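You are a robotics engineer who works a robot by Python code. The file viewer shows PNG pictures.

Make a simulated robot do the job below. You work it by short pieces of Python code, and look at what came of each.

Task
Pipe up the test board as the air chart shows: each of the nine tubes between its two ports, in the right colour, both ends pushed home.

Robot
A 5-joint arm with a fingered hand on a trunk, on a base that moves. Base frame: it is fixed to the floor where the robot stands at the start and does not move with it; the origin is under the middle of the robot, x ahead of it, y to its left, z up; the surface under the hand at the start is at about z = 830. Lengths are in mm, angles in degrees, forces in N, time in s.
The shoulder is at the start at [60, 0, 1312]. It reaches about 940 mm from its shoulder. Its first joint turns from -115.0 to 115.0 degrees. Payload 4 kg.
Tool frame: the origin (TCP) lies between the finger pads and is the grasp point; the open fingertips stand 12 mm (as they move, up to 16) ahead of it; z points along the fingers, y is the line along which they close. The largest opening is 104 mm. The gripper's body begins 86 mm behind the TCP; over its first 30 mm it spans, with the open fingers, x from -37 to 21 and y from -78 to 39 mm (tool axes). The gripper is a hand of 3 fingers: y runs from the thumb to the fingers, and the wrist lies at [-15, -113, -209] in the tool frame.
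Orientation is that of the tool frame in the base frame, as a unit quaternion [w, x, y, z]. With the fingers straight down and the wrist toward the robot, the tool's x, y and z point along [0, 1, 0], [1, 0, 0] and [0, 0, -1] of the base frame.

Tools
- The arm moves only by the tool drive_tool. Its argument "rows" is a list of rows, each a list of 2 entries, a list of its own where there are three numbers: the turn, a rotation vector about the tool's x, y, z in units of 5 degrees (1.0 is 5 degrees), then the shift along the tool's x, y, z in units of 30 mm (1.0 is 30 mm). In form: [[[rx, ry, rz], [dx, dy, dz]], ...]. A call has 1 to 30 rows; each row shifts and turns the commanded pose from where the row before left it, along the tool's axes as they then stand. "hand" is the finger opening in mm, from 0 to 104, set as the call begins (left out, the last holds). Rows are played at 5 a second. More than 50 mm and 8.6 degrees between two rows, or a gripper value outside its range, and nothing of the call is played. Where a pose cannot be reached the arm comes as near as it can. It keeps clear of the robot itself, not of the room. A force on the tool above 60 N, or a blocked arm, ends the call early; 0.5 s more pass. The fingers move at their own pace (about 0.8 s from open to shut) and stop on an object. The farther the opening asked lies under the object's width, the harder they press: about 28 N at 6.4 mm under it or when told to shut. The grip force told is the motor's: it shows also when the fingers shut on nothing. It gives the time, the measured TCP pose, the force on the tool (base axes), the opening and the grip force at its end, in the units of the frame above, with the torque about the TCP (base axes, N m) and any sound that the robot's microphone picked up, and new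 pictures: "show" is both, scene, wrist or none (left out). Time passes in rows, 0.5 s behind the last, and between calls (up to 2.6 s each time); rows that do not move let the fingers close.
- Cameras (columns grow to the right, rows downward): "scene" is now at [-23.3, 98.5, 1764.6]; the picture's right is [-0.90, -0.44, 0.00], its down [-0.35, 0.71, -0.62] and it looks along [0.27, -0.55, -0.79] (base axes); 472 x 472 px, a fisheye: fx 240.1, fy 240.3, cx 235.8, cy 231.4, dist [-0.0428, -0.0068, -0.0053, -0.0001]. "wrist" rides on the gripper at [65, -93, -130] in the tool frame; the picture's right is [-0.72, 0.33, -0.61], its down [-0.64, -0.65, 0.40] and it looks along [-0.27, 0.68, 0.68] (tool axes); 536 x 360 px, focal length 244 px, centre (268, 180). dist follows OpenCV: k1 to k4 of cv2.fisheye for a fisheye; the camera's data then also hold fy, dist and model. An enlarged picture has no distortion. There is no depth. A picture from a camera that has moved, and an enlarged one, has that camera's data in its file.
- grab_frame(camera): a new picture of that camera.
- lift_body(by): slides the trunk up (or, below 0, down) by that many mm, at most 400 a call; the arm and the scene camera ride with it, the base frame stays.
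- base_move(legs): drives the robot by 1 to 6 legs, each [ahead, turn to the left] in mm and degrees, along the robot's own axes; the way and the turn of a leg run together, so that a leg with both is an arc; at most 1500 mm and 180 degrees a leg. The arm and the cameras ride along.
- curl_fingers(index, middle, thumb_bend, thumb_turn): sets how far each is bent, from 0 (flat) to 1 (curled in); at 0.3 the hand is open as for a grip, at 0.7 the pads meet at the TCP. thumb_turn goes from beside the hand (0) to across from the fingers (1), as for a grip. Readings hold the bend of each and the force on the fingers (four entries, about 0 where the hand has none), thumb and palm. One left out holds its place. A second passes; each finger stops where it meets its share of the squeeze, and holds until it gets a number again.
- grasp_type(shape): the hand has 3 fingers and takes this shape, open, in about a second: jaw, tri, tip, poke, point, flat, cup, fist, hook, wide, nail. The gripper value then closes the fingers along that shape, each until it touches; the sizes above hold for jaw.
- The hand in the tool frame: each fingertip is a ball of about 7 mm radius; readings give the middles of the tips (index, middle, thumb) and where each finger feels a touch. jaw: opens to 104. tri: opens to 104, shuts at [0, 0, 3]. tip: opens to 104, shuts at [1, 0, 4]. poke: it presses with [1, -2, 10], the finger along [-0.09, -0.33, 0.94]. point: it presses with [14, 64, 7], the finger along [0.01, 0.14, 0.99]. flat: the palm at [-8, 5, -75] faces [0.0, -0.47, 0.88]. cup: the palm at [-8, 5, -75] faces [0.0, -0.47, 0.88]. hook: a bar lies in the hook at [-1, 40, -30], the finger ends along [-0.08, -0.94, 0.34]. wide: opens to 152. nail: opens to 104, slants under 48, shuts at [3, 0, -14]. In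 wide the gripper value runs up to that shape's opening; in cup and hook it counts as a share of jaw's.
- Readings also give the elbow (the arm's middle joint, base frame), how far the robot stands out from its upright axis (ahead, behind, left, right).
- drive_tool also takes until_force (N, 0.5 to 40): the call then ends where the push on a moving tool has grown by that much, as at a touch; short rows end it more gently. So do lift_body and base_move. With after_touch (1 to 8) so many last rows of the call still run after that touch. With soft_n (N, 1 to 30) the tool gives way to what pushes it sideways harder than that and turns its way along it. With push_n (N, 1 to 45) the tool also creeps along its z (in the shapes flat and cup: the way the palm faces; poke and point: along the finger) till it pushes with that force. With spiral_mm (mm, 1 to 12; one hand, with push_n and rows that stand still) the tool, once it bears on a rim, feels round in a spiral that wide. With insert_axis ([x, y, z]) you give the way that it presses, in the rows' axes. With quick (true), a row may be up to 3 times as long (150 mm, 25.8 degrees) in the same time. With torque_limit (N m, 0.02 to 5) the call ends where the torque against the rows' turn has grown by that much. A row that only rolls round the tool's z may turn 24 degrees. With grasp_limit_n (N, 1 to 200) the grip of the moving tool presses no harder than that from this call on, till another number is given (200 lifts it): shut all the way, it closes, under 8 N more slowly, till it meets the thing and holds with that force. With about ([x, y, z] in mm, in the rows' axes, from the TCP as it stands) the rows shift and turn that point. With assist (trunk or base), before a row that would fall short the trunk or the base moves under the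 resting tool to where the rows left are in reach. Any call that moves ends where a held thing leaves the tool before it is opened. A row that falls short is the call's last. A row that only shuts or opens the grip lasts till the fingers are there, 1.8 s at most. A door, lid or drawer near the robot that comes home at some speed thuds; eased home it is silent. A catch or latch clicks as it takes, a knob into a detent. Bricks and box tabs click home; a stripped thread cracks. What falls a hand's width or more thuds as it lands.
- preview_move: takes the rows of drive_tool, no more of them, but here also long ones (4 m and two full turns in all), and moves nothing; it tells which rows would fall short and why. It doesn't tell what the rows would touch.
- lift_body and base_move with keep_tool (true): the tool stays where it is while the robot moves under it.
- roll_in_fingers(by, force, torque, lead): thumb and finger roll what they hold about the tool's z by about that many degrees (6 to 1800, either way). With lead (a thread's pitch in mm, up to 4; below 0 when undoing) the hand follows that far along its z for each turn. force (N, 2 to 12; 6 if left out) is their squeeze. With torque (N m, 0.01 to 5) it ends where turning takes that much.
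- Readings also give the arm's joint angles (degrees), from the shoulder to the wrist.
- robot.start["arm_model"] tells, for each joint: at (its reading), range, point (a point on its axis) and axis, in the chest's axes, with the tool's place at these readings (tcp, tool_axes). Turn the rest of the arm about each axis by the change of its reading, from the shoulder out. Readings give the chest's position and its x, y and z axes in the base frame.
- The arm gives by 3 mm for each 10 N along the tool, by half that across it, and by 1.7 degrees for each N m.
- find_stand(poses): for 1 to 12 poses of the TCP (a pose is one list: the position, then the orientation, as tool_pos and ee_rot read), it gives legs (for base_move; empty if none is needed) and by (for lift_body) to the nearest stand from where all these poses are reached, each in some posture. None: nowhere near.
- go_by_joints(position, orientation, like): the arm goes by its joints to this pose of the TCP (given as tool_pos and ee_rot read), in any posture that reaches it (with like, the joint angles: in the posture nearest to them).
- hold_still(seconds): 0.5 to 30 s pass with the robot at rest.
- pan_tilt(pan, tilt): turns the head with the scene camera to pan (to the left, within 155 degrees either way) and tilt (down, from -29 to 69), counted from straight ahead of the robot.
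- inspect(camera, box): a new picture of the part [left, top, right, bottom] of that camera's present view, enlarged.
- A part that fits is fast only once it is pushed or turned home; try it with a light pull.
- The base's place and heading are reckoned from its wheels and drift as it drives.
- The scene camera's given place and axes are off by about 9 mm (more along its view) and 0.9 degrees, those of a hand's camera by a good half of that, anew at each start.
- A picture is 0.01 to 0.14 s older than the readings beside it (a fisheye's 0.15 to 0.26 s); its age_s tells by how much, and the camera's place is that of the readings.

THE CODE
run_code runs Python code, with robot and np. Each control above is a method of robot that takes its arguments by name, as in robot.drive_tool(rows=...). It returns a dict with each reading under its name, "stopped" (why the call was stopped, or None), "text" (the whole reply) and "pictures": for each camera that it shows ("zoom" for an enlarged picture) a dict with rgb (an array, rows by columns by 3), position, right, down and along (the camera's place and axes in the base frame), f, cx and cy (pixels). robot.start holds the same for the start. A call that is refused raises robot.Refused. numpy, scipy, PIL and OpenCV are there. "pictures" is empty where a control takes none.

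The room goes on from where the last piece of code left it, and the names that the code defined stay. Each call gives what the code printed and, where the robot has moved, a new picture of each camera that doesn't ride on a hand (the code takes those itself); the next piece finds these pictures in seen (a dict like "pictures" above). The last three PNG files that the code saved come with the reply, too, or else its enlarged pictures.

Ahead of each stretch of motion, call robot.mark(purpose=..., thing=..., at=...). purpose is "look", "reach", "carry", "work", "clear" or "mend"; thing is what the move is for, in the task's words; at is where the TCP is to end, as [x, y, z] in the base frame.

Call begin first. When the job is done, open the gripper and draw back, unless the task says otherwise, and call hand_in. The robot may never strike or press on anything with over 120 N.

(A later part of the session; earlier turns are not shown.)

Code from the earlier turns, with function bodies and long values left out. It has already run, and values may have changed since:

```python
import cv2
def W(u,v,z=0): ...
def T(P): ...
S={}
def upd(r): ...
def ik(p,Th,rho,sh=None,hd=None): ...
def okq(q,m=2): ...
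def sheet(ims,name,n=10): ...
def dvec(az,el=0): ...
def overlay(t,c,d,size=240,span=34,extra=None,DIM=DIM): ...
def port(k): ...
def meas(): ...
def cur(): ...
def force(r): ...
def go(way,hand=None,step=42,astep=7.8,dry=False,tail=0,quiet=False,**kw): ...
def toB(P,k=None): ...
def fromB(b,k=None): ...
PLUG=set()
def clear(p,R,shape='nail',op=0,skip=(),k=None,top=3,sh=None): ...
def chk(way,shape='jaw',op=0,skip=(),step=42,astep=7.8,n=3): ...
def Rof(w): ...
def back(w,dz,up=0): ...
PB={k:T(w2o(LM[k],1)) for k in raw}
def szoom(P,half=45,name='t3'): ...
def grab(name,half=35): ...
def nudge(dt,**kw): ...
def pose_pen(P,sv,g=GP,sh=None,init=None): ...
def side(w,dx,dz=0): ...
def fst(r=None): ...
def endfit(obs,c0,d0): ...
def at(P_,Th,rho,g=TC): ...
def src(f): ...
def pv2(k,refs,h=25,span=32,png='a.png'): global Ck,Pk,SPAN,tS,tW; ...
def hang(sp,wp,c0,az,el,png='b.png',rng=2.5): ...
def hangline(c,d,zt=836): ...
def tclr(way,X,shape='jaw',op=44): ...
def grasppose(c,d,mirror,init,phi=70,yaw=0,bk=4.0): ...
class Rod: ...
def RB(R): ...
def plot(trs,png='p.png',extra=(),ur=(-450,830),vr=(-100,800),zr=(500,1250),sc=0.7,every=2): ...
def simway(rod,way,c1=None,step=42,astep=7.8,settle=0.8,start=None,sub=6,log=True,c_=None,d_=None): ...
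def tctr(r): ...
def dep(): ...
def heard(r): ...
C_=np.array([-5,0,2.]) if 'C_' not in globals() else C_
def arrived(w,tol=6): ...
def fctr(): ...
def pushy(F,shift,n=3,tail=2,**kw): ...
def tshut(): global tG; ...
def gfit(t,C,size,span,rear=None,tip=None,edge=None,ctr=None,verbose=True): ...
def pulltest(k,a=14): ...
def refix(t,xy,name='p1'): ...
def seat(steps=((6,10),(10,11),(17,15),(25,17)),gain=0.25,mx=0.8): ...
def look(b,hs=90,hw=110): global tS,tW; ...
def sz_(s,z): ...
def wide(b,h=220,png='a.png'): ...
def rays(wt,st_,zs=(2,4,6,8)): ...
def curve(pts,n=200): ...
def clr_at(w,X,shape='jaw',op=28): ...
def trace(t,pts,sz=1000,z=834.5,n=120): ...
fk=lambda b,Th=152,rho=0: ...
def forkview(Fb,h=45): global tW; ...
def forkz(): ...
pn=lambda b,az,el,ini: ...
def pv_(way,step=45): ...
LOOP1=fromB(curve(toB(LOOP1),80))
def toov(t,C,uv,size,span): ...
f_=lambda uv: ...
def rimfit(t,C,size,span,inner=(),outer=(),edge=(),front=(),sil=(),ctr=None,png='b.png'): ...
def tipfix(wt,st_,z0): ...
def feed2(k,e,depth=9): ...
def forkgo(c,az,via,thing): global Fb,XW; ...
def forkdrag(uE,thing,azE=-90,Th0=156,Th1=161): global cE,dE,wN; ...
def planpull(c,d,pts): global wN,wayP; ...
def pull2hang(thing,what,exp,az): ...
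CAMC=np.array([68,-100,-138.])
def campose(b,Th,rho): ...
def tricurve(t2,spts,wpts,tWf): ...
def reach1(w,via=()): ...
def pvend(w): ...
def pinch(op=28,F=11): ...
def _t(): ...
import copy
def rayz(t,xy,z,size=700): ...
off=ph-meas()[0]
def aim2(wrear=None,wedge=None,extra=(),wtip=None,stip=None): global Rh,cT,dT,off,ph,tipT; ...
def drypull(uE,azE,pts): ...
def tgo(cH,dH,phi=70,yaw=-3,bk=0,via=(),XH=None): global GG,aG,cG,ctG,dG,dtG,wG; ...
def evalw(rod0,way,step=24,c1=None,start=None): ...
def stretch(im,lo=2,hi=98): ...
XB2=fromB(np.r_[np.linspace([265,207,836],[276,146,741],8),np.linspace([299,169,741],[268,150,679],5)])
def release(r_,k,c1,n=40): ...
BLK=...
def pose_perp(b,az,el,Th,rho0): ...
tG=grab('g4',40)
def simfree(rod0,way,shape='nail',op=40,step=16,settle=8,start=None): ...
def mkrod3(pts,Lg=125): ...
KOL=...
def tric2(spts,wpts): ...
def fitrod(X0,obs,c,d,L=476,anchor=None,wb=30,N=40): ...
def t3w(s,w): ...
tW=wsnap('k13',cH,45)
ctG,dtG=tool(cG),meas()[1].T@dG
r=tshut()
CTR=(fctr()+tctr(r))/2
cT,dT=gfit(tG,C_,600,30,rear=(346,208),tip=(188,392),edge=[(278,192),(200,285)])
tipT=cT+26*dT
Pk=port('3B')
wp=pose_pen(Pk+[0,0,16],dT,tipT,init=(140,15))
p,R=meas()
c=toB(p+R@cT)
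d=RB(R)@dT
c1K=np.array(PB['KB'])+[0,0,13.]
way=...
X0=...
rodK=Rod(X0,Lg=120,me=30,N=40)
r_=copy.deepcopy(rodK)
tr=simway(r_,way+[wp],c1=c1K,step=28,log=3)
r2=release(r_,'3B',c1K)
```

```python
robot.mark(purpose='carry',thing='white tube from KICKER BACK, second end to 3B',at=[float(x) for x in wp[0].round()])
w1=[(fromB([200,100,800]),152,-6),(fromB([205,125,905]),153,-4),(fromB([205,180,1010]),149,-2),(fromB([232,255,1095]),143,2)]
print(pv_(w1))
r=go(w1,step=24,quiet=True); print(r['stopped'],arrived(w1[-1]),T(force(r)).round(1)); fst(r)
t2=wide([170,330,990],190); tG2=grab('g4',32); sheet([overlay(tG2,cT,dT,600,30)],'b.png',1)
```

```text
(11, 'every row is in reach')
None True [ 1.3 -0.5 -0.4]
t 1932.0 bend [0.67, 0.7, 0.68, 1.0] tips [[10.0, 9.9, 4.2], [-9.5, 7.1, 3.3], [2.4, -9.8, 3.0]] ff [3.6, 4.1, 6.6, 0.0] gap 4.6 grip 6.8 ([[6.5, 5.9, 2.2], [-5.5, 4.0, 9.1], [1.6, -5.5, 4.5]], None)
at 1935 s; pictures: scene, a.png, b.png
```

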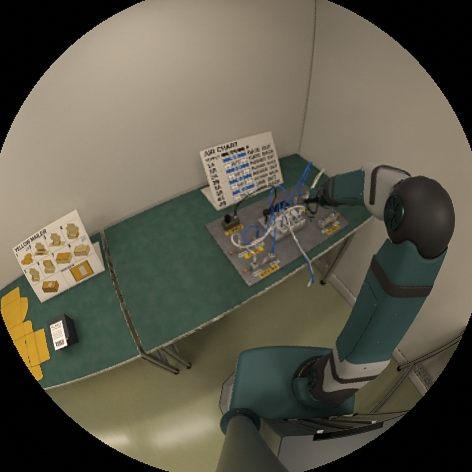

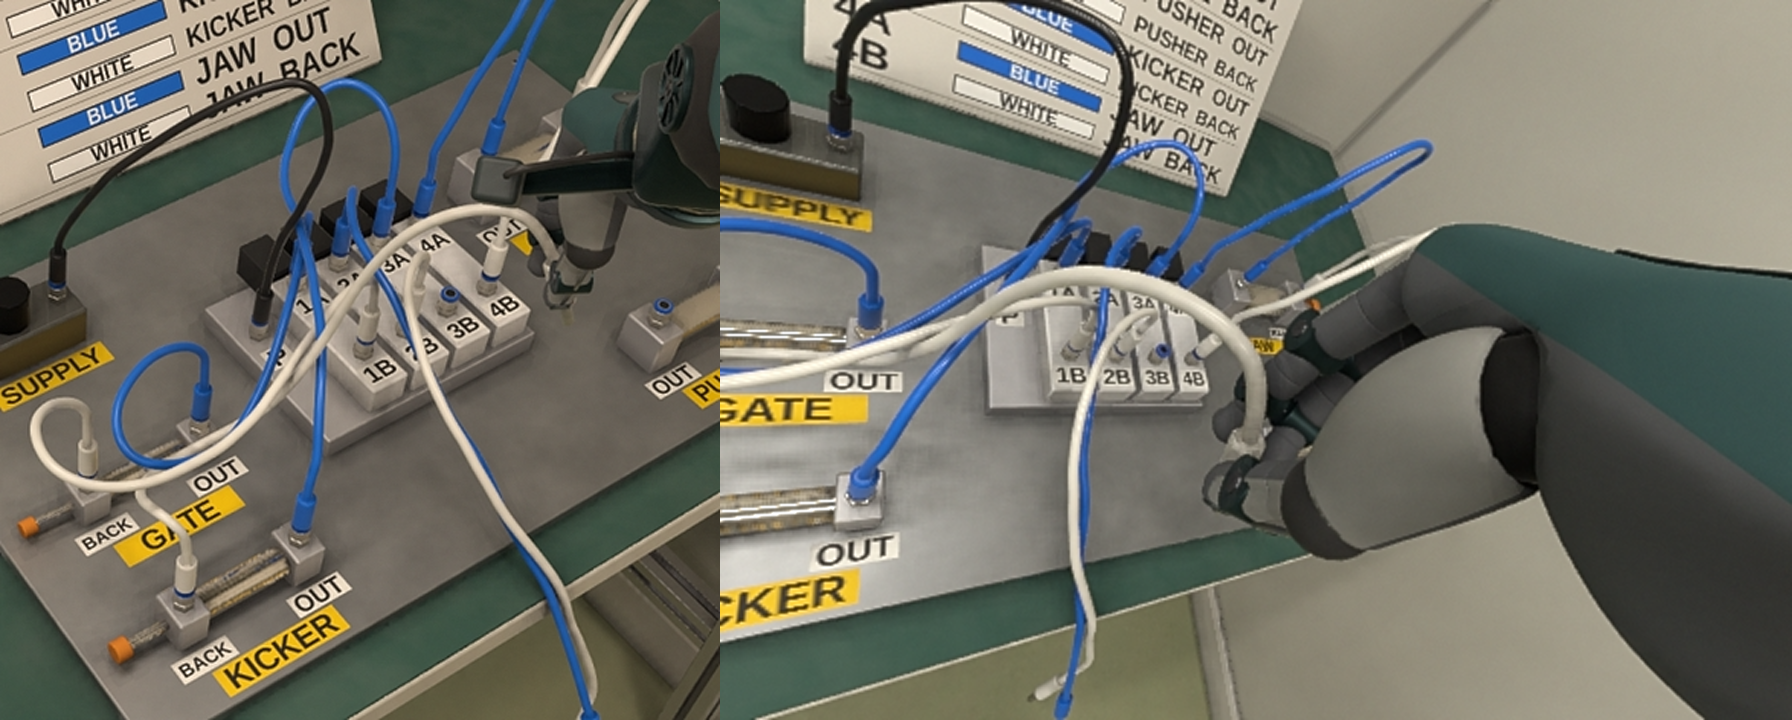

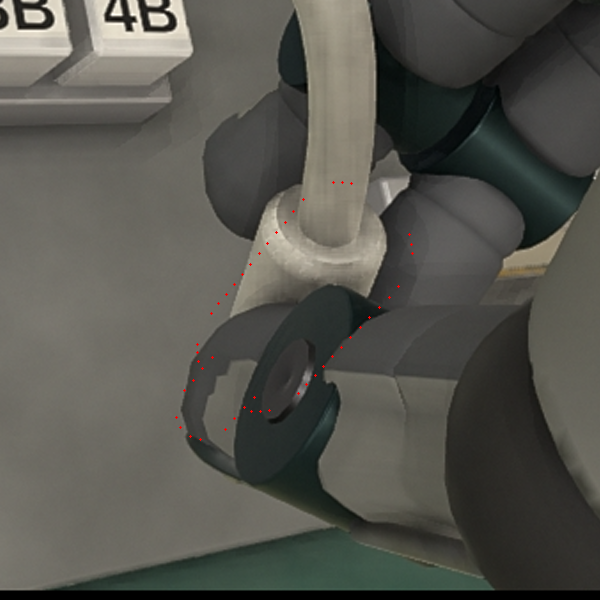

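```python
t1=szoom(fromB([70,335,970]),60,'k1'); t3_=szoom(fromB([170,335,1020]),90,'k2')
sheet([cv2.resize(np.asarray(t['rgb']),(700,700),interpolation=cv2.INTER_CUBIC) for t in (t1,t3_)],'a.png',2)
r=upd(robot.hold_still(seconds=0.5)); print(T(force(r)).round(1)); fst(r)
```

```text
[ 0.4 -0.  -0.4]
t 1940.2 bend [0.68, 0.7, 0.66, 1.0] tips [[9.6, 9.4, 3.3], [-9.3, 7.2, 4.1], [0.2, -10.8, 2.3]] ff [4.1, 3.4, 6.3, 0.0] gap 5.9 grip 6.6 ([[7.3, 5.5, 0.6], [-4.3, 4.2, 9.9], [1.2, -5.5, 3.1]], None)
at 1940 s; pictures: scene, a.png
```

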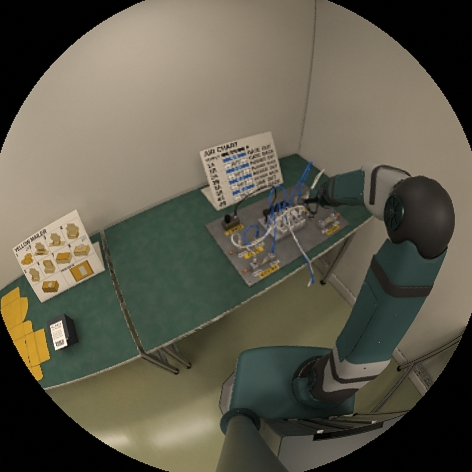

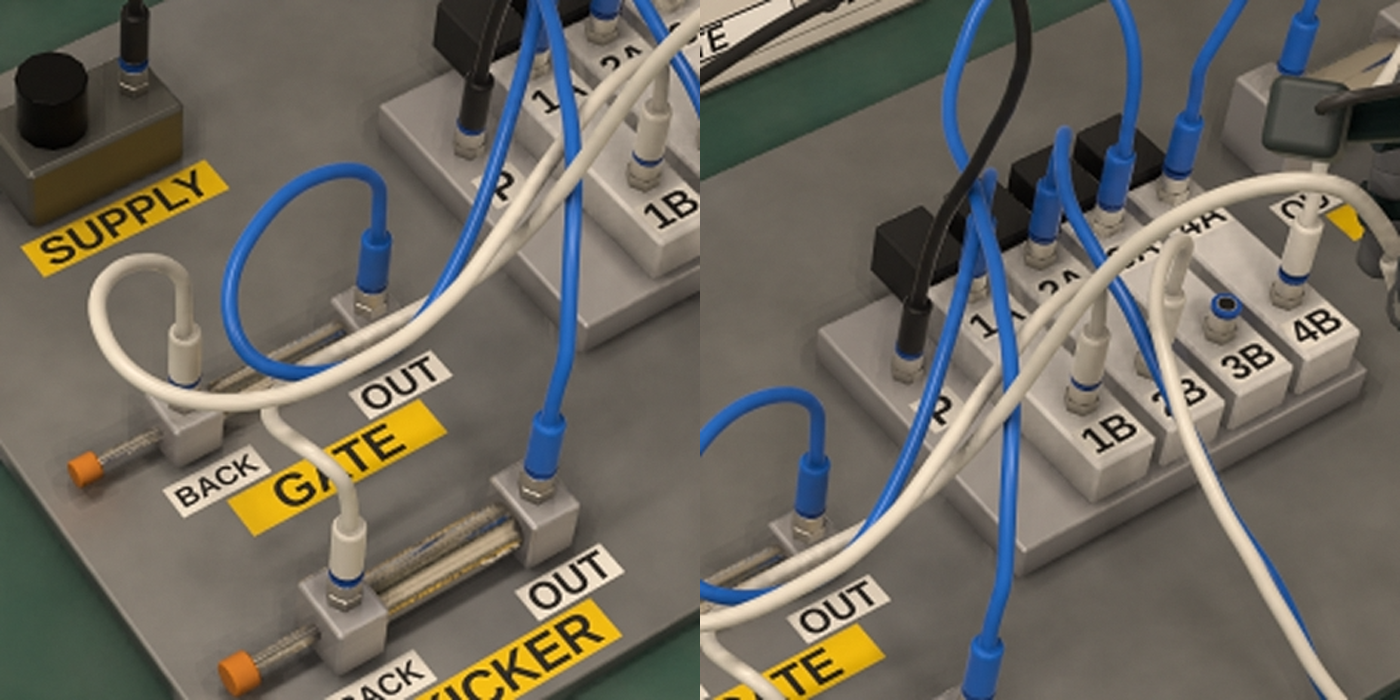

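```python
d_=np.array([-0.3,-0.03,0.953]); wp=at(Pk+[0,0,17],138,17,cT+26*d_)
w2=[(fromB([295,325,1060]),141,5),(fromB([325,368,1000]),140,10),wp]
r=go(w2,step=20,astep=4,quiet=True,tail=1); print(r['stopped'],arrived(w2[-1]),T(force(r)).round(1)); fst(r)
pv2('3B',['3B'],h=22,span=36)
```

```text
None True [-0.6 -0.6 -0.7]
t 1943.8 bend [0.69, 0.71, 0.68, 1.0] tips [[9.2, 6.9, 4.6], [-9.6, 5.6, 2.6], [-0.9, -10.4, 1.7]] ff [5.6, 4.0, 5.6, 0.0] gap 3.3 grip 7.2 ([[6.4, 5.1, 3.4], [-4.6, 3.5, 7.9], [1.0, -5.3, 2.5]], None)
p1 []
p2 [[-1.8, 0.9]]
at 1944 s; pictures: scene, a.png
```

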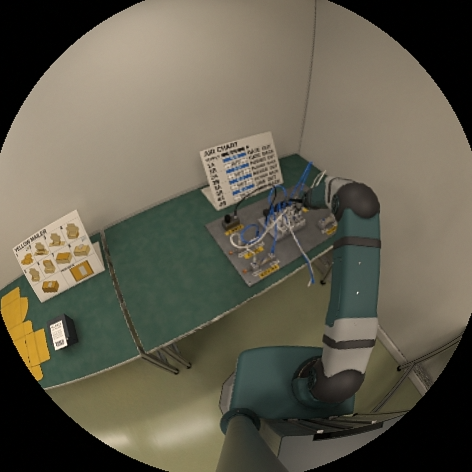

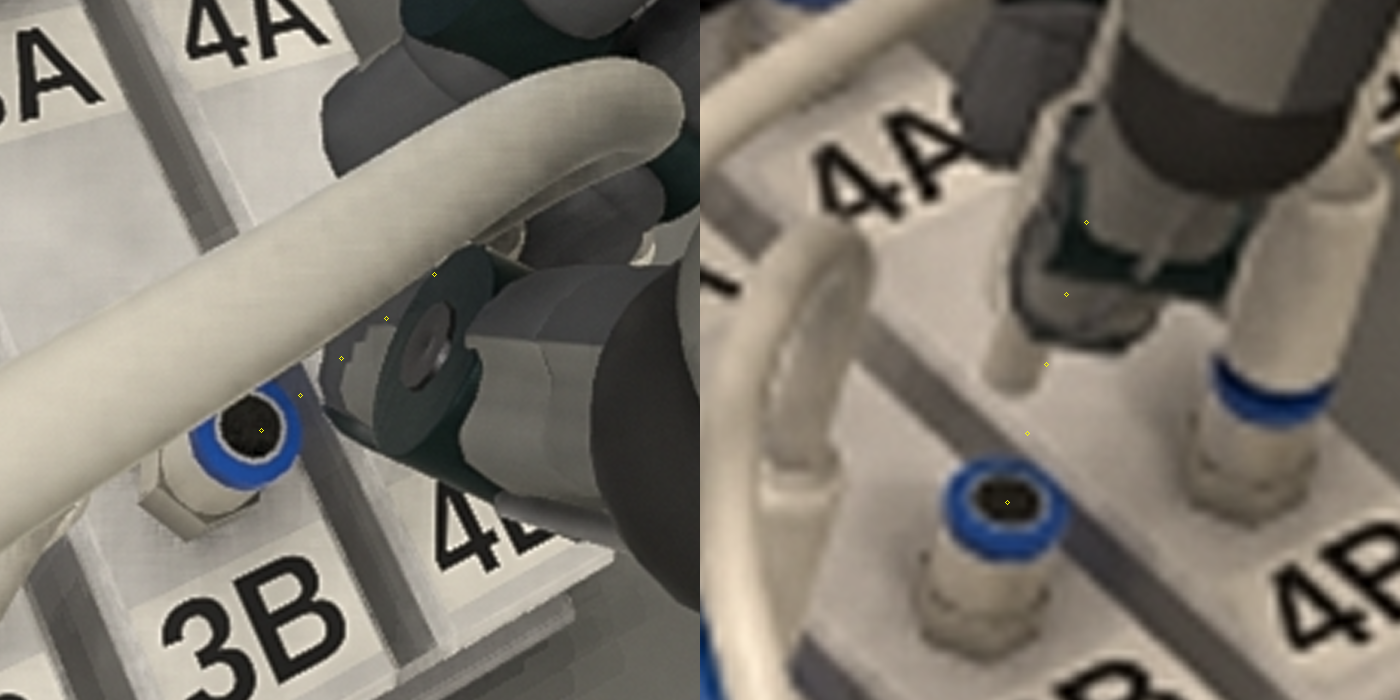

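```python
refix(tW,(250,425))
CTR=(fctr()+tctr(r))/2; print(CTR.round(1))
ca,da=aim2((470,212),None,stip=(1009,373))
```

```text
refix [-0.9  1.   0. ]
[0.6 0.9 3.8]
cT [1.9 1.4 8.5] dT [-0.13  0.06  0.99] tip-port [ 1.9  5.1 13.2] lean [ 0.07  0.13 -0.99] cost 7.1
at 1944 s; pictures: b.png
```

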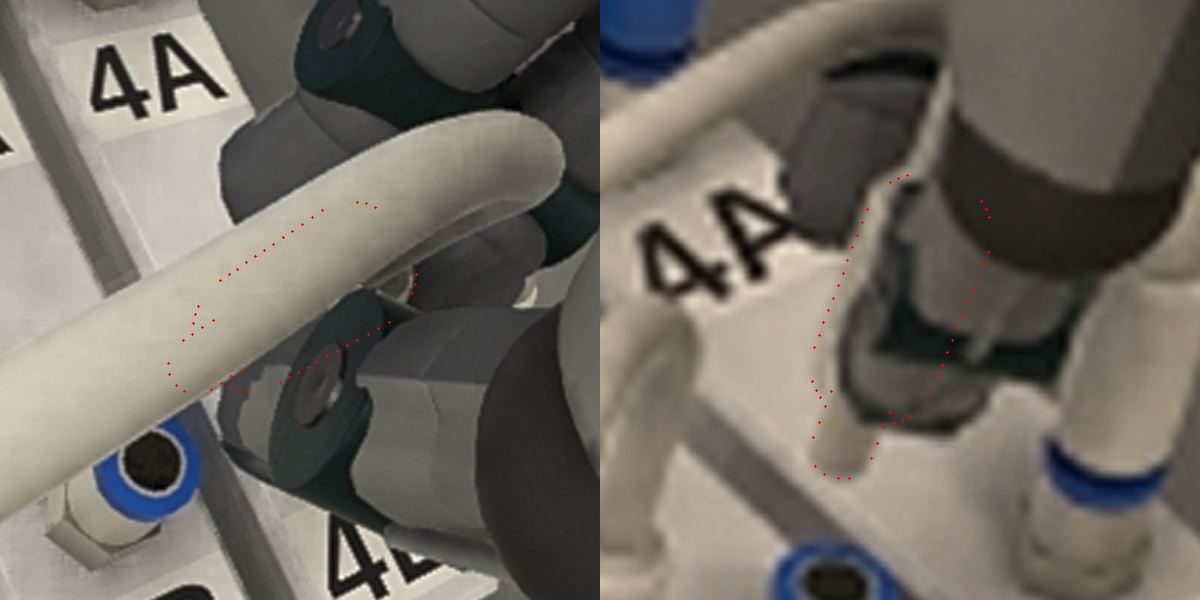

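```python
cT,dT=ca,da; tipT=cT+26*dT
wv=pose_pen(Pk-off+[0,0,3.5],dT,tipT,init=cur()[1:]); print(wv[1:],T(off).round(1))
wp=at(Pk-off+[0,0,3.5],wv[1]-1.5,wv[2],tipT); print(clear(wp[0],Rof(wp),'jaw',4,top=3))
r=go([wp],step=5,astep=2.5,quiet=True,tail=2); fst(r); print(T(force(r)).round(1),dep())
pv2('3B',['3B'],h=10,span=25)
```

```text
(np.float64(145.96187916987762), np.float64(13.540352908688972)) [ 1.9 -1.3  0.1]
[('middle-4Bt', -11.4), ('middle-4B', 6.9), ('thumb-2Bt', 13.3)]
t 1945.1 bend [0.68, 0.71, 0.68, 1.0] tips [[9.2, 6.9, 4.6], [-9.6, 5.6, 2.6], [-0.9, -10.4, 1.7]] ff [6.1, 3.7, 5.8, 0.0] gap 3.3 grip 6.8 ([[6.1, 5.3, 4.3], [-4.1, 2.5, 7.3], [0.3, -5.4, 2.5]], None)
[-0.8  0.2  1. ] [-1.3 -0.5  4.5]
p1 []
p2 [[-1.5, 1.1]]
at 1945 s; pictures: scene, a.png
```

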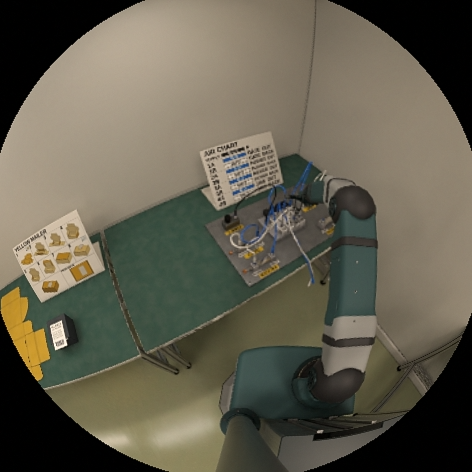

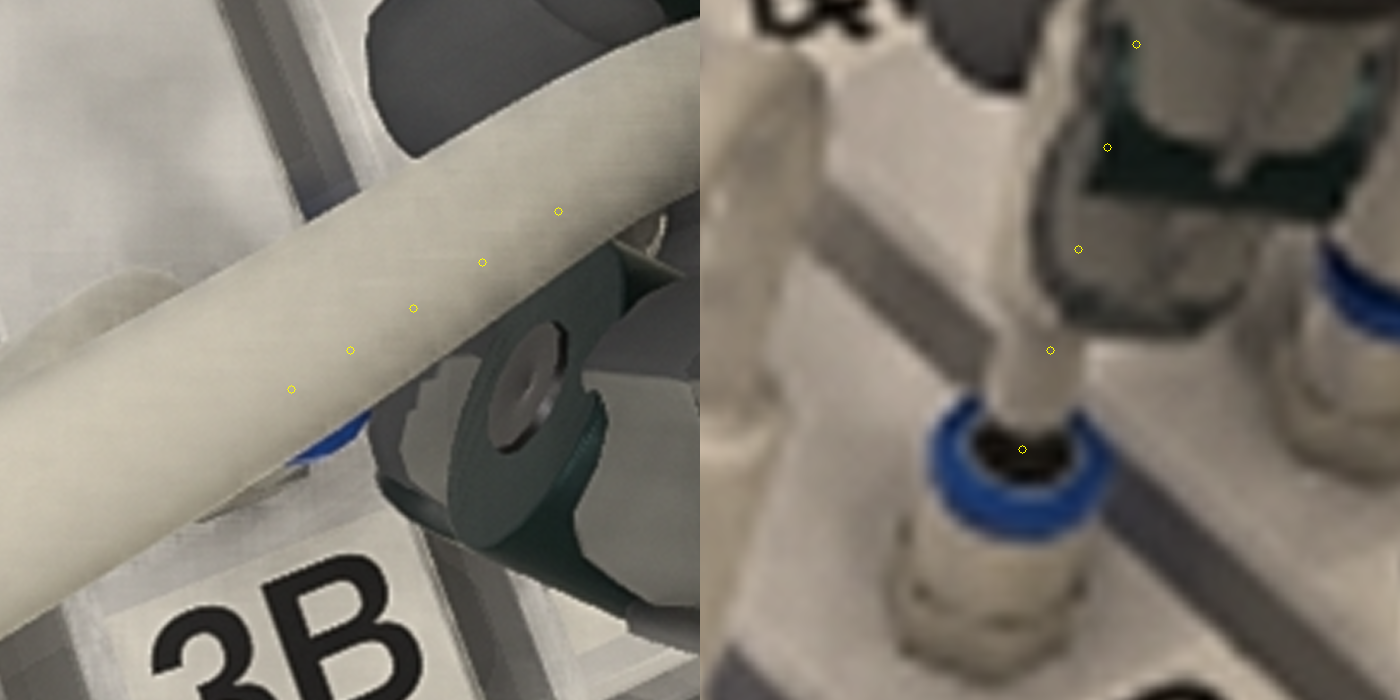

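```python
e=tipfix(None,(1030,405),dep()[2])
r=feed2('3B',e)
r=upd(robot.hold_still(seconds=0.5)); pv2('3B',[],h=8,span=22)
```

```text
tip [-0.3  0.2  4.5] cost 0.0
[-0.1 -0.5 -5.1] [-0.7 -0.6  0.5] stopped in row 5: the force on the tool changed by as much as was asked; the commanded pose now lies on the row's line, as far along as the tool got
t 1947.7 bend [0.68, 0.71, 0.68, 1.0] tips [[9.2, 6.9, 4.6], [-9.8, 4.5, 3.0], [-0.9, -10.4, 1.7]] ff [6.1, 4.2, 5.8, 0.0] gap 3.3 grip 6.8 ([[5.5, 4.8, 3.5], [-3.8, 1.2, 7.4], [0.2, -4.4, 2.1]], "stopped in row 5: the force on the tool changed by as much as was asked; the commanded pose now lies on the row's line, as far along as the tool got")
p1 []
p2 []
at 1948 s; pictures: scene, a.png
```

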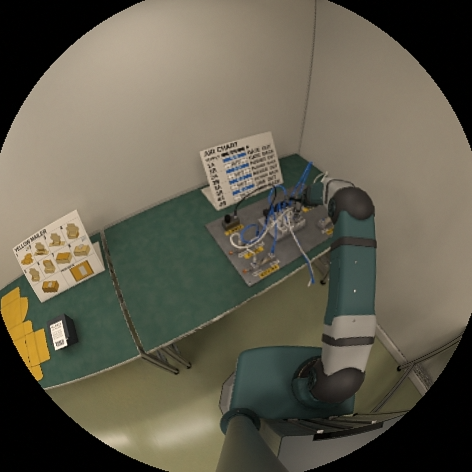

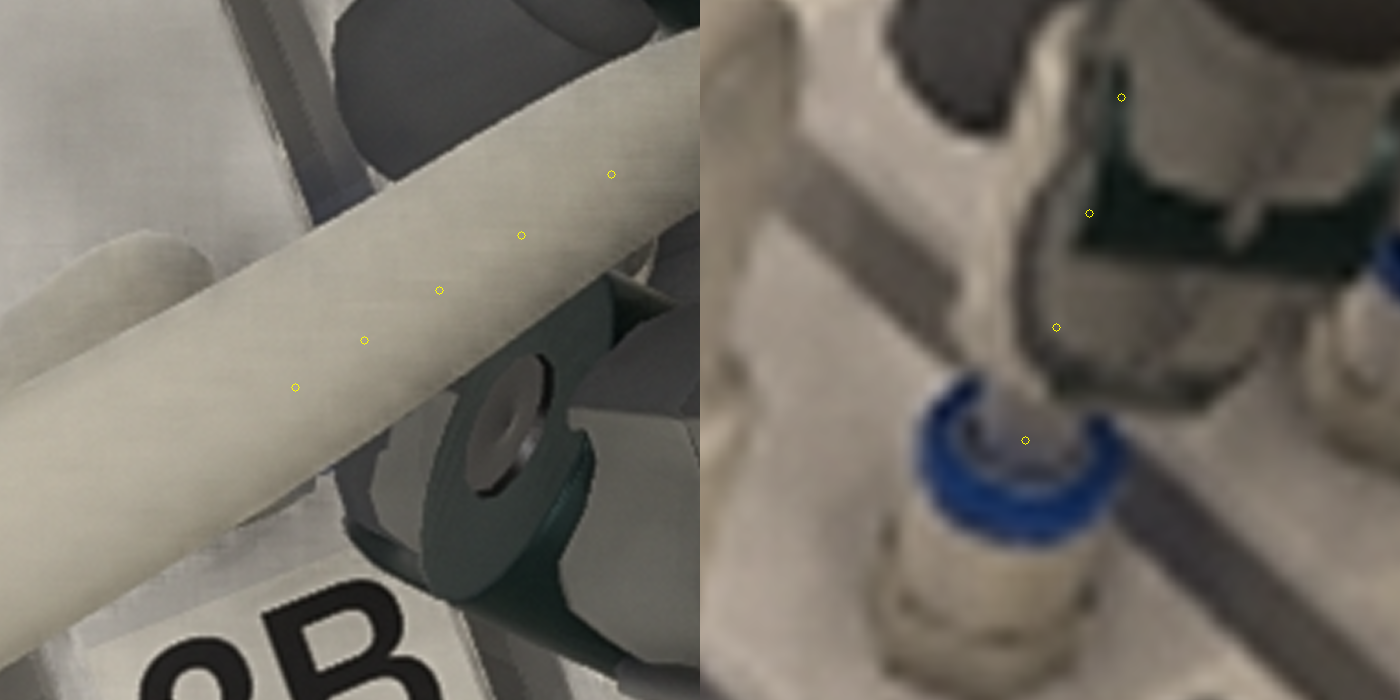

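```python
r=seat(steps=((7,9),(12,11),(18,12)))
if heard(r): im=pulltest('3B',12)
pv2('3B',[],h=12,span=28)
```

```text
[-0.8  0.5 -8.5] [-1.9  0.3  2.9] None []
t 1949.4 bend [0.68, 0.72, 0.68, 1.0] tips [[9.2, 6.9, 4.6], [-10.0, 3.1, 2.5], [-2.9, -9.5, 2.2]] ff [7.6, 2.6, 8.0, 0.0] gap 2.6 grip 8.6 ([[5.8, 4.4, 4.2], [-4.4, 2.0, 2.2], [-0.3, -4.7, 1.7]], None)
[ -0.5   0.2 -10.4] [-1.2 -0.2 11. ] None []
t 1950.7 bend [0.68, 0.72, 0.69, 1.0] tips [[9.0, 8.0, 4.0], [-9.4, 2.5, 1.4], [-1.9, -8.0, 1.8]] ff [9.8, 4.9, 10.7, 0.1] gap 1.8 grip 11.3 ([[6.6, 6.1, 4.1], [-4.2, 0.9, 3.3], [-1.0, -3.1, 2.0]], None)
[ -1.    0.4 -16.9] [-1.6  0.2 12.9] None []
t 1952.3 bend [0.67, 0.72, 0.69, 1.0] tips [[8.5, 9.6, 4.6], [-10.0, 1.3, 1.2], [-1.9, -8.0, 1.8]] ff [11.2, 0.0, 11.9, 0.0] gap 0.6 grip 12.5 ([[6.5, 6.1, 4.2], None, [-1.3, -2.8, 1.4]], None)
p1 []
p2 []
at 1952 s; pictures: scene, a.png
```

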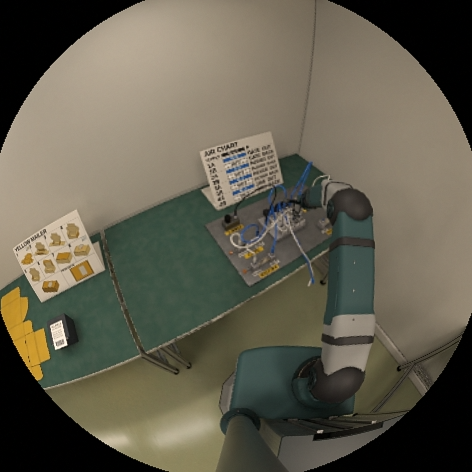

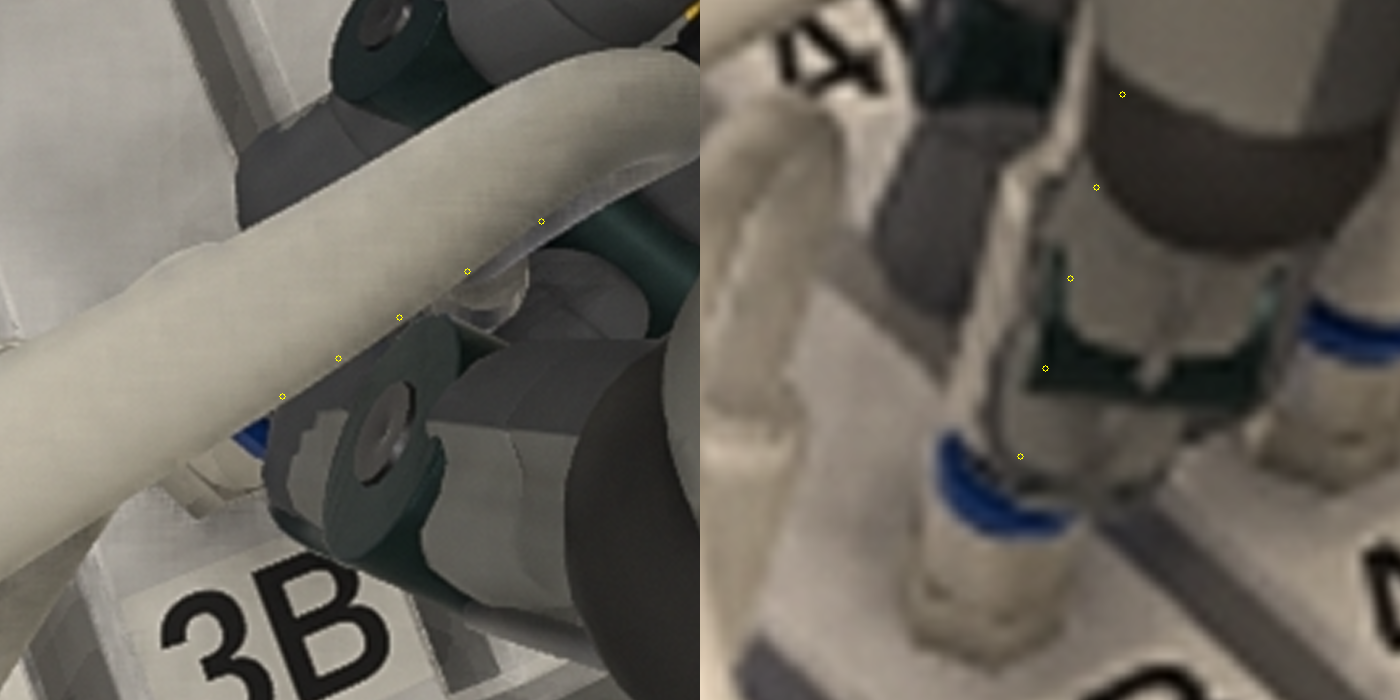

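```python
r=pushy(21,W(-1.3,0.5,0),n=2,tail=3,grasp_limit_n=14.5)
if heard(r): im=pulltest('3B',12)
pv2('3B',[],h=12,span=28)
```

```text
[ -0.2   0.6 -23.7] [-1.8 -0.8 18.7] None ['heard: snap']
t 1953.6 bend [0.68, 0.73, 0.69, 1.0] tips [[8.5, 7.8, 3.4], [-9.5, -1.1, 1.4], [-1.9, -8.0, 1.8]] ff [13.7, 16.3, 16.0, 0.0] gap 0.0 grip 14.3 ([[6.0, 5.8, 3.8], [-5.2, 0.3, 2.9], [-2.4, -4.3, 1.8]], None)
pull dz 0.9 [ 2.8 -1.1 -0.4] None
pull dz 1.4 [ 3.  -2.2 -0.4] stopped in row 3: the force on the tool changed by as much as was asked; the commanded pose now lies on the row's line, as far along as the tool got
t 1956.1 bend [0.66, 0.72, 0.69, 1.0] tips [[9.1, 9.3, 5.4], [-9.2, 1.1, 2.2], [-1.8, -6.8, 1.5]] ff [11.5, 12.7, 11.2, 0.0] gap 0.0 grip 12.2 ([[5.5, 7.1, 3.2], [-4.7, 1.6, 4.8], [-1.6, -3.6, 2.4]], "stopped in row 3: the force on the tool changed by as much as was asked; the commanded pose now lies on the row's line, as far along as the tool got")
p1 []
p2 []
at 1956 s; pictures: scene, a.png
```

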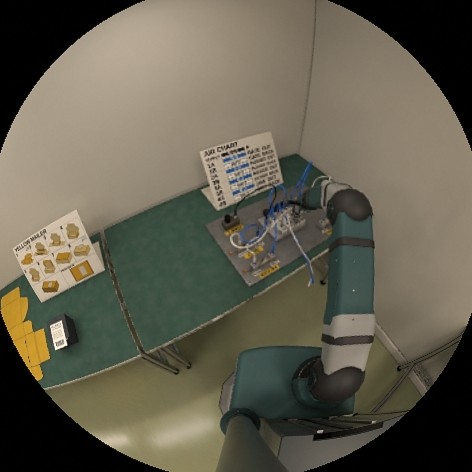

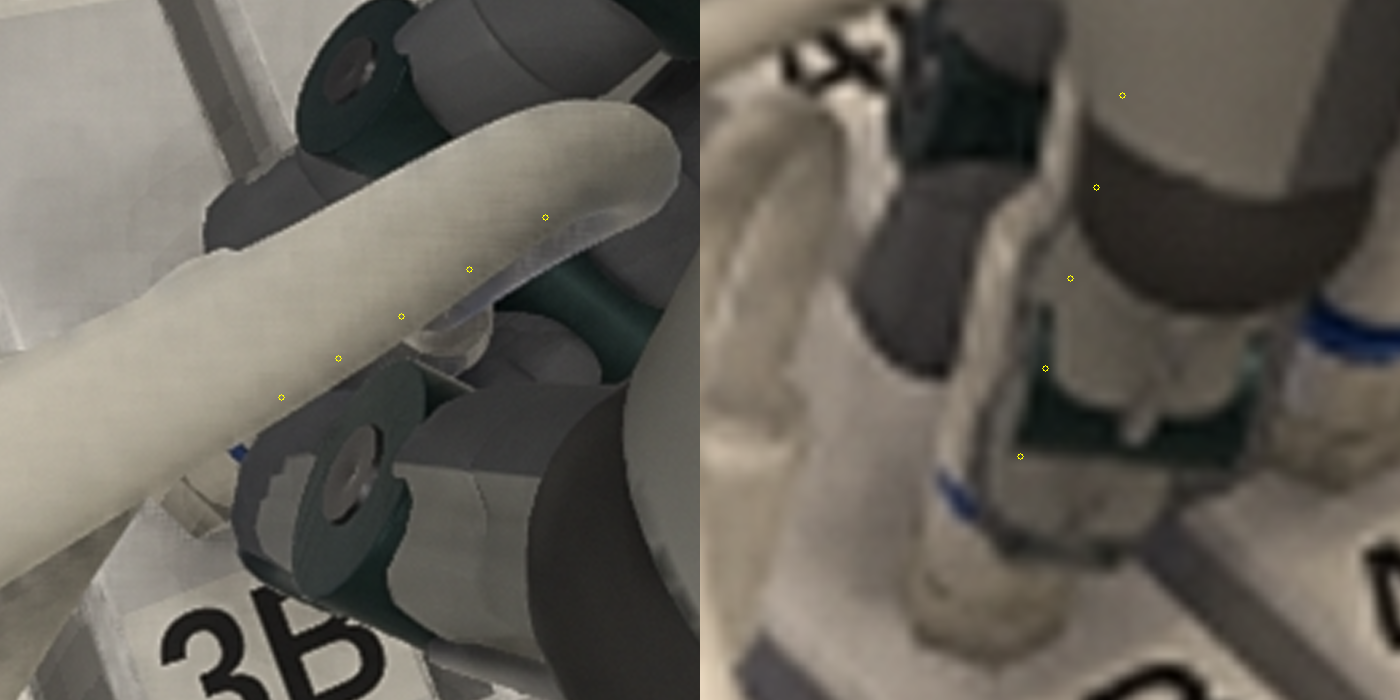

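```python
PLUG.add('3B')
w0=cur(); w0=(meas()[0]+W(0.4,-0.3,0),w0[1],w0[2]); w1=(w0[0]+[0,0,24],w0[1],w0[2]-1); w2=(side(w0,12)[0]+W(0,-5,64),w0[1]+1,w0[2]-4); w3=(fromB([372,300,1000]),144,8)
robot.mark(purpose='clear',thing='white tube at 3B',at=[float(x) for x in w3[0].round()])
r=go([w0],step=3,hand=22,tail=2,quiet=True,grasp_limit_n=200); fst(r); print(T(force(r)).round(1))
assert max(S['finger forces'])<2
r=go([w1,w2,w3],step=16,quiet=True); print(r['stopped'],arrived(w3),T(force(r)).round(1)); fst(r)
t2=wide([290,300,900],220)
```

```text
t 1957.1 bend [0.61, 0.59, 0.62, 1.0] tips [[9.4, 18.5, 3.7], [-8.1, 21.5, 3.7], [-0.1, -19.2, 3.3]] ff [0.0, 0.0, 0.0, 0.1] gap 23.1 grip 0.0 ('', None)
[-0.3 -0.9  0.1]
None True [ 0.8  0.8 -0.4]
t 1959.7 bend [0.62, 0.61, 0.61, 1.0] tips [[9.6, 17.5, 3.8], [-9.4, 17.9, 3.7], [-0.1, -19.2, 3.3]] ff [0.0, 0.0, 0.0, 0.1] gap 22.5 grip 0.0 ('', None)
at 1960 s; pictures: scene, a.png
```

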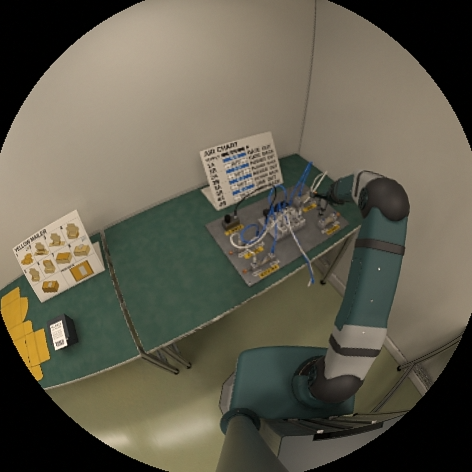

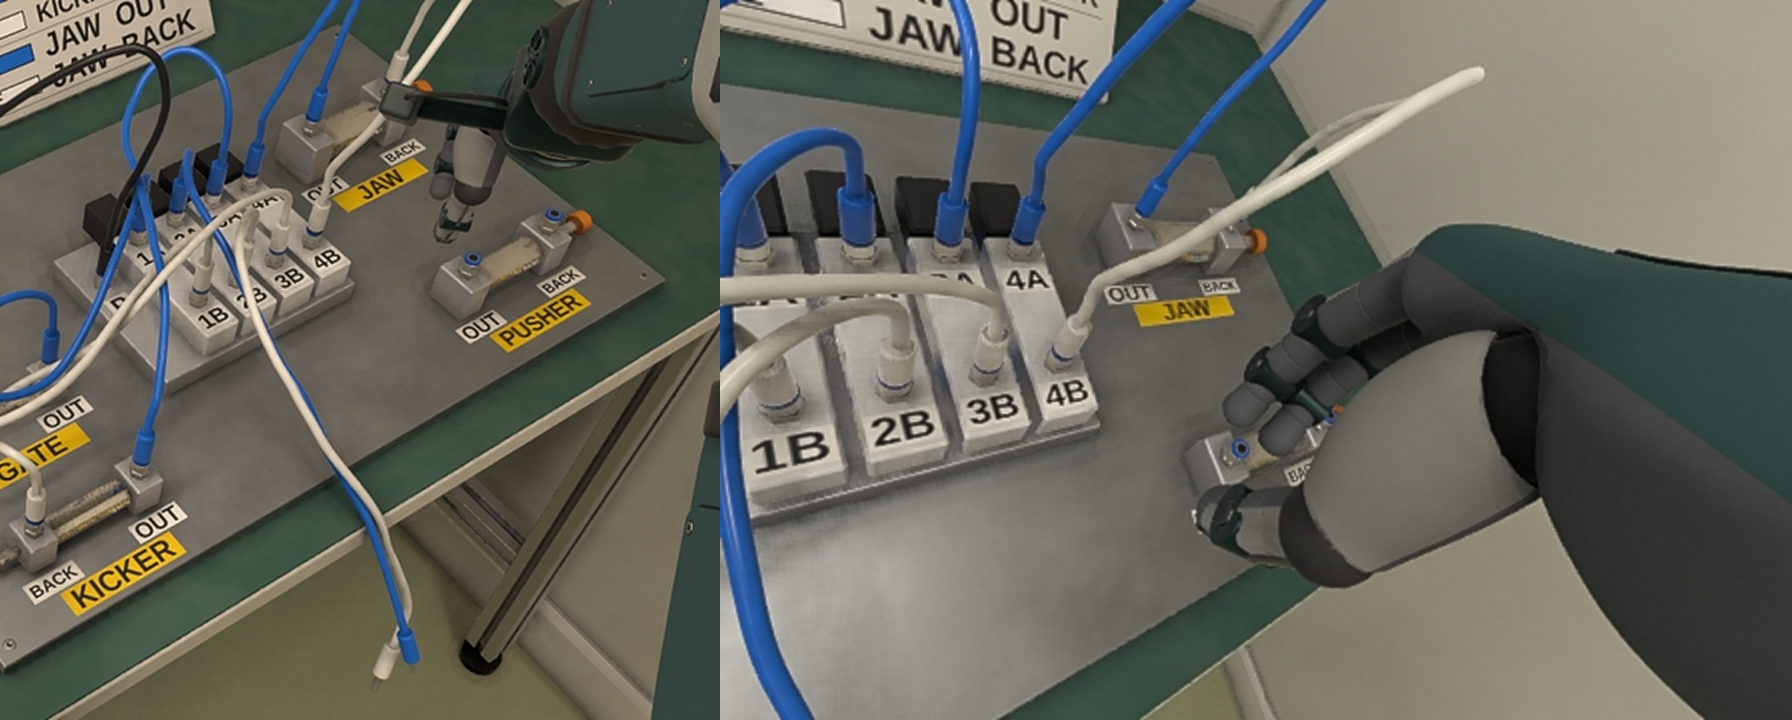

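```python
for k in ('PO','PB'):
    for Th,rho,h in ((135,18,14),(145,10,14),(140,15,60)):
        w=(port(k)+[0,0,h],Th,rho); q=ik(*w); print(k,Th,rho,h,None if q is None else q.round(),bool(okq(q,1)),clear(w[0],Rof(w),'jaw',4,top=2),toB(w[0]+Rof(w)@CAMC).round())
exp=np.array([276,146,741.]); dE=dvec(-75,-62); wG=grasppose(fromB(exp),dE,False,(145,10),phi=70,yaw=-3,bk=0); print(toB(wG[0]).round(),np.round(wG[1:]),ik(*wG).round(),clear(wG[0],Rof(wG),'jaw',30,top=2))
XH=hangline(fromB(exp),dE); XWh=fromB(np.r_[np.linspace([285,207,836],[299,175,780],8),np.linspace([299,175,780],[299,169,741],5),np.linspace([299,169,741],[268,150,679],9)])
way=[(fromB([378,170,950]),146,4),(fromB([345,100,840]),146,0),side(wG,62,8)]
print([toB(w[0]).round() for w in way]); chk(way+[wG],'jaw',32); tclr(way+[wG],XH,op=28); tclr(way,XWh,op=32); tclr([wG],XWh,op=24); print(pv_(way+[wG]))
t1=szoom(fromB([280,160,745]),70,'k1'); sheet([cv2.resize(np.asarray(t1['rgb']),(700,700),interpolation=cv2.INTER_CUBIC)],'a.png',1)
```

```text
PO 135 18 14 [10. 61. 76. -2. 18.] True [('thumb-PO', 5.8), ('thumb-pusher', 21.5)] [ 333.  298. 1045.]
PO 145 10 14 [10. 64. 64. 16. 10.] True [('index-PO', 7.4), ('middle-pusher', 21.4)] [ 345.  311. 1055.]
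PO 140 15 60 [10. 57. 72. 10. 15.] True [('middle-PO', 50.2), ('middle-pusher', 67.9)] [ 339.  305. 1097.]
PB 135 18 14 [14. 73. 51. 11. 18.] True [('thumb-PB', 5.8), ('thumb-pusher', 21.4)] [ 417.  306. 1045.]
PB 145 10 14 [14. 84. 26. 36. 10.] True [('index-PB', 7.4), ('middle-pusher', 21.4)] [ 431.  318. 1055.]
PB 140 15 60 [14. 71. 44. 24. 15.] True [('middle-PB', 50.2), ('middle-pusher', 67.9)] [ 425.  312. 1097.]
[276. 146. 745.] [154. -10.] [ 11.  63. 107. -17. -10.] [('palm-table', 9.7), ('palm-board', 50.6)]
[array([378., 170., 950.]), array([345., 100., 840.]), array([323., 106., 757.])]
12 rows; least [(9.5, 'index-table', 11), (23.8, 'palm-table', 10), (49.9, 'palm-table', 9)] IK bad [] q end [ 11.  63. 107. -17. -10.]
tube clearance [(7.7, 'palm', 29), (13.9, 'palm', 28), (21.8, 'index', 27)] of 30
tube clearance [(47.9, 'index', 25), (51.9, 'index', 24), (59.9, 'index', 23)] of 26
tube clearance [(-11.4, 'index', 21), (-7.9, 'index', 20), (-1.4, 'index', 19)] of 22
(11, 'every row is in reach')
at 1960 s; pictures: scene, a.png
```

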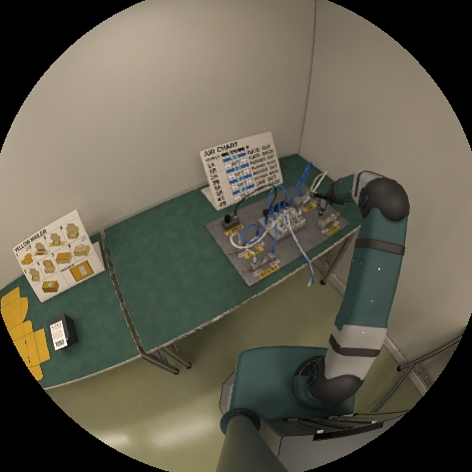

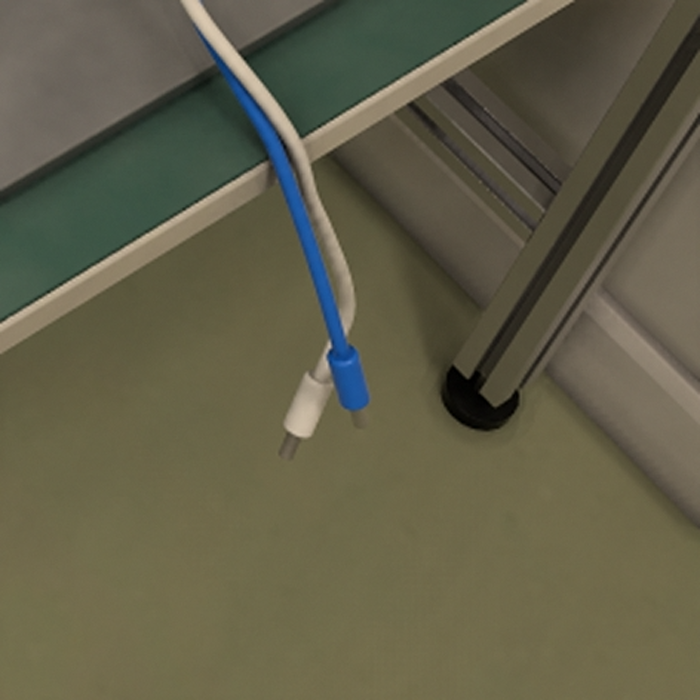

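```python
def _t(): pass
print(_t.__code__.co_filename)
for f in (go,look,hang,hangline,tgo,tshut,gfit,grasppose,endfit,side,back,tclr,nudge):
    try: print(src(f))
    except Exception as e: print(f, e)
print(exp,dE,wG,way)
```

```text
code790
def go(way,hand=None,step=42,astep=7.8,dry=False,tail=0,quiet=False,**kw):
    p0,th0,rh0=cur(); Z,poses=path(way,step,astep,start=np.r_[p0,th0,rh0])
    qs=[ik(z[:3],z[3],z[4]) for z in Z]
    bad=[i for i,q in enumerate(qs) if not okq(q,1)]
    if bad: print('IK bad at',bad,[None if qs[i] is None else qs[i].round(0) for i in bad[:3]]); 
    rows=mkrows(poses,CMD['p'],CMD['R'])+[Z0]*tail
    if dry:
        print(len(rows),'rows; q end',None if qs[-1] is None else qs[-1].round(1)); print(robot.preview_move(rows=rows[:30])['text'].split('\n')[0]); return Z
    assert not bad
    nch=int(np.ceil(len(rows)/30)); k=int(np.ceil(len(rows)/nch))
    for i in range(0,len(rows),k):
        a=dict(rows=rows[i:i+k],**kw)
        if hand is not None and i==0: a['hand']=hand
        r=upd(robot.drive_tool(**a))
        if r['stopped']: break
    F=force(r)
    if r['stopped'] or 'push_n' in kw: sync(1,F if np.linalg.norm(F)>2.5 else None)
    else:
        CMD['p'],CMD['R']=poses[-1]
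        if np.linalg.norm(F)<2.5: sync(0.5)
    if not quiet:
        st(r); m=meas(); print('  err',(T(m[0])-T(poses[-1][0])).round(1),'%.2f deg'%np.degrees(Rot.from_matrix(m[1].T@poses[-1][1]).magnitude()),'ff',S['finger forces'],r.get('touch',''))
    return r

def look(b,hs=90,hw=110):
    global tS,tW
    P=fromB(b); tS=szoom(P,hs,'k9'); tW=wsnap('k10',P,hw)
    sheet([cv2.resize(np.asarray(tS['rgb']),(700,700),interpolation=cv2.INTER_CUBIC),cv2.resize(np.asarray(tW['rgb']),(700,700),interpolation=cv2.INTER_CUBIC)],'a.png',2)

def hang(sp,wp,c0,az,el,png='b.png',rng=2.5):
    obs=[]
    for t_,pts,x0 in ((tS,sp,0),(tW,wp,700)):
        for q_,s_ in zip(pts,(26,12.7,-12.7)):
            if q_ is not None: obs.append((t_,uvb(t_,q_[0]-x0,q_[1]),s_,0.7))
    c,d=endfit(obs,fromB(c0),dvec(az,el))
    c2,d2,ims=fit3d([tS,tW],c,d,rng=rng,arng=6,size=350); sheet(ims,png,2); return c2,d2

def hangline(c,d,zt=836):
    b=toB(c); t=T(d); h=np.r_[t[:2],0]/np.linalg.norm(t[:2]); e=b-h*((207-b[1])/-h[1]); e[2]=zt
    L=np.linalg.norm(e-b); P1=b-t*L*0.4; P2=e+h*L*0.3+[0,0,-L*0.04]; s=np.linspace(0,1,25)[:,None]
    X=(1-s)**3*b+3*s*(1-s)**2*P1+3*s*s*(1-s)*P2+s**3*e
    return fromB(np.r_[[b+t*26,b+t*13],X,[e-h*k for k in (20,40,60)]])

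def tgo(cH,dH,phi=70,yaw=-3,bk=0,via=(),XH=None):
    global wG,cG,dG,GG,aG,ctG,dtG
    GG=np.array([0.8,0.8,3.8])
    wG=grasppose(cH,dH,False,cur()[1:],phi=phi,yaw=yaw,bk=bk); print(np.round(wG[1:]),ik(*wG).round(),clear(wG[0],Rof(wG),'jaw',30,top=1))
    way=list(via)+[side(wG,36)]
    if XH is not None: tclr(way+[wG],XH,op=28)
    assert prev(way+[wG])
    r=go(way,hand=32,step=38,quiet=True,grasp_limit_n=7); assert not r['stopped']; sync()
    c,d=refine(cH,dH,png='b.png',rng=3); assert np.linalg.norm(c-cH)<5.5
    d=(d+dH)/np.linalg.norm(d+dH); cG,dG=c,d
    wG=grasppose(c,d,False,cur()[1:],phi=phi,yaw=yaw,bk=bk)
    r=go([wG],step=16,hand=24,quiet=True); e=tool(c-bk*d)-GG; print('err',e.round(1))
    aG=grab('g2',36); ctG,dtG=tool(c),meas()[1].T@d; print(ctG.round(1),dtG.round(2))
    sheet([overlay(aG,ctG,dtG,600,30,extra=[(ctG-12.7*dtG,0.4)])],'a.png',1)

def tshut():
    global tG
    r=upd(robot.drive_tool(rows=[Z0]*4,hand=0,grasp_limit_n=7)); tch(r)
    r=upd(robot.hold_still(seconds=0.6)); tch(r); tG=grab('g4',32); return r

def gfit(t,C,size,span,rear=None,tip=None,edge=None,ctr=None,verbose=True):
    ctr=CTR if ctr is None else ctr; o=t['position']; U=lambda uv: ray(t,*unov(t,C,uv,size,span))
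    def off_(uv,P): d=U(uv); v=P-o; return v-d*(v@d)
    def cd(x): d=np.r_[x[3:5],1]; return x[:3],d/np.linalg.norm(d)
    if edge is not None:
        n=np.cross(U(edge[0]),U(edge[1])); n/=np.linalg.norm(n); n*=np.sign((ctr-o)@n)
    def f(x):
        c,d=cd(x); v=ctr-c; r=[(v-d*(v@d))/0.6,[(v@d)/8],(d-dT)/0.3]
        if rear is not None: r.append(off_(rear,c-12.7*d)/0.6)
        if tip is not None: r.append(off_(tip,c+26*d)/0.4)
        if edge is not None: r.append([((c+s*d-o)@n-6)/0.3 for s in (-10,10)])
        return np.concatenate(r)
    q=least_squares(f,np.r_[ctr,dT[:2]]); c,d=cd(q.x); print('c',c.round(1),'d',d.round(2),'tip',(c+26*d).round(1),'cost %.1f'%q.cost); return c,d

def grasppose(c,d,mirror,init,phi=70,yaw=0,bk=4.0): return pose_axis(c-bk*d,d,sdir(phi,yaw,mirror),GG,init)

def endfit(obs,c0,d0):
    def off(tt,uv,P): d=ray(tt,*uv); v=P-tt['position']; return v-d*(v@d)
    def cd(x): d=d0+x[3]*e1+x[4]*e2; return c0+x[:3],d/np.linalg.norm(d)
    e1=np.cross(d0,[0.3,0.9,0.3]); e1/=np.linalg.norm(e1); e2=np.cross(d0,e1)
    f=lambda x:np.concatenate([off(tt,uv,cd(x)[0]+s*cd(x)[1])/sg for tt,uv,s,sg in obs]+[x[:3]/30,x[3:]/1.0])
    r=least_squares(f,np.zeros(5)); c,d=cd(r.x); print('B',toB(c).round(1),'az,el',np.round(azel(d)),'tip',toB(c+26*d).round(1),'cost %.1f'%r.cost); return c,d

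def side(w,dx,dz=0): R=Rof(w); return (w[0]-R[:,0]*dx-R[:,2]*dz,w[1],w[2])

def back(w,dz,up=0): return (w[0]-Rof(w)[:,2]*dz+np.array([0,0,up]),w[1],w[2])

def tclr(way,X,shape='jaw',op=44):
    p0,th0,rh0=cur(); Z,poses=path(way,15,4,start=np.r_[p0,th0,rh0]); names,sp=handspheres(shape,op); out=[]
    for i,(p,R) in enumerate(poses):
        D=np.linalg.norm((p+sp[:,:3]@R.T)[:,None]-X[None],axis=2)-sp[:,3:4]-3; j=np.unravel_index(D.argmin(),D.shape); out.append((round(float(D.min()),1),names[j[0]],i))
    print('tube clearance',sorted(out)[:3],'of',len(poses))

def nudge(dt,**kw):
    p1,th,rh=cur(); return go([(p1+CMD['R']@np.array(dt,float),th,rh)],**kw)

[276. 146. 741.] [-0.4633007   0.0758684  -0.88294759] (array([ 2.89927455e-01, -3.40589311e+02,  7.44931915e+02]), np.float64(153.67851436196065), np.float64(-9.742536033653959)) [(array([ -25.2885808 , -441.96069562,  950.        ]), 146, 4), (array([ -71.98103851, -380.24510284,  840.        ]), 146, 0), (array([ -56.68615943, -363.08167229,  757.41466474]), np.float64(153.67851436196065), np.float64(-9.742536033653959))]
at 1960 s; pictures: none, as the robot has not moved
```

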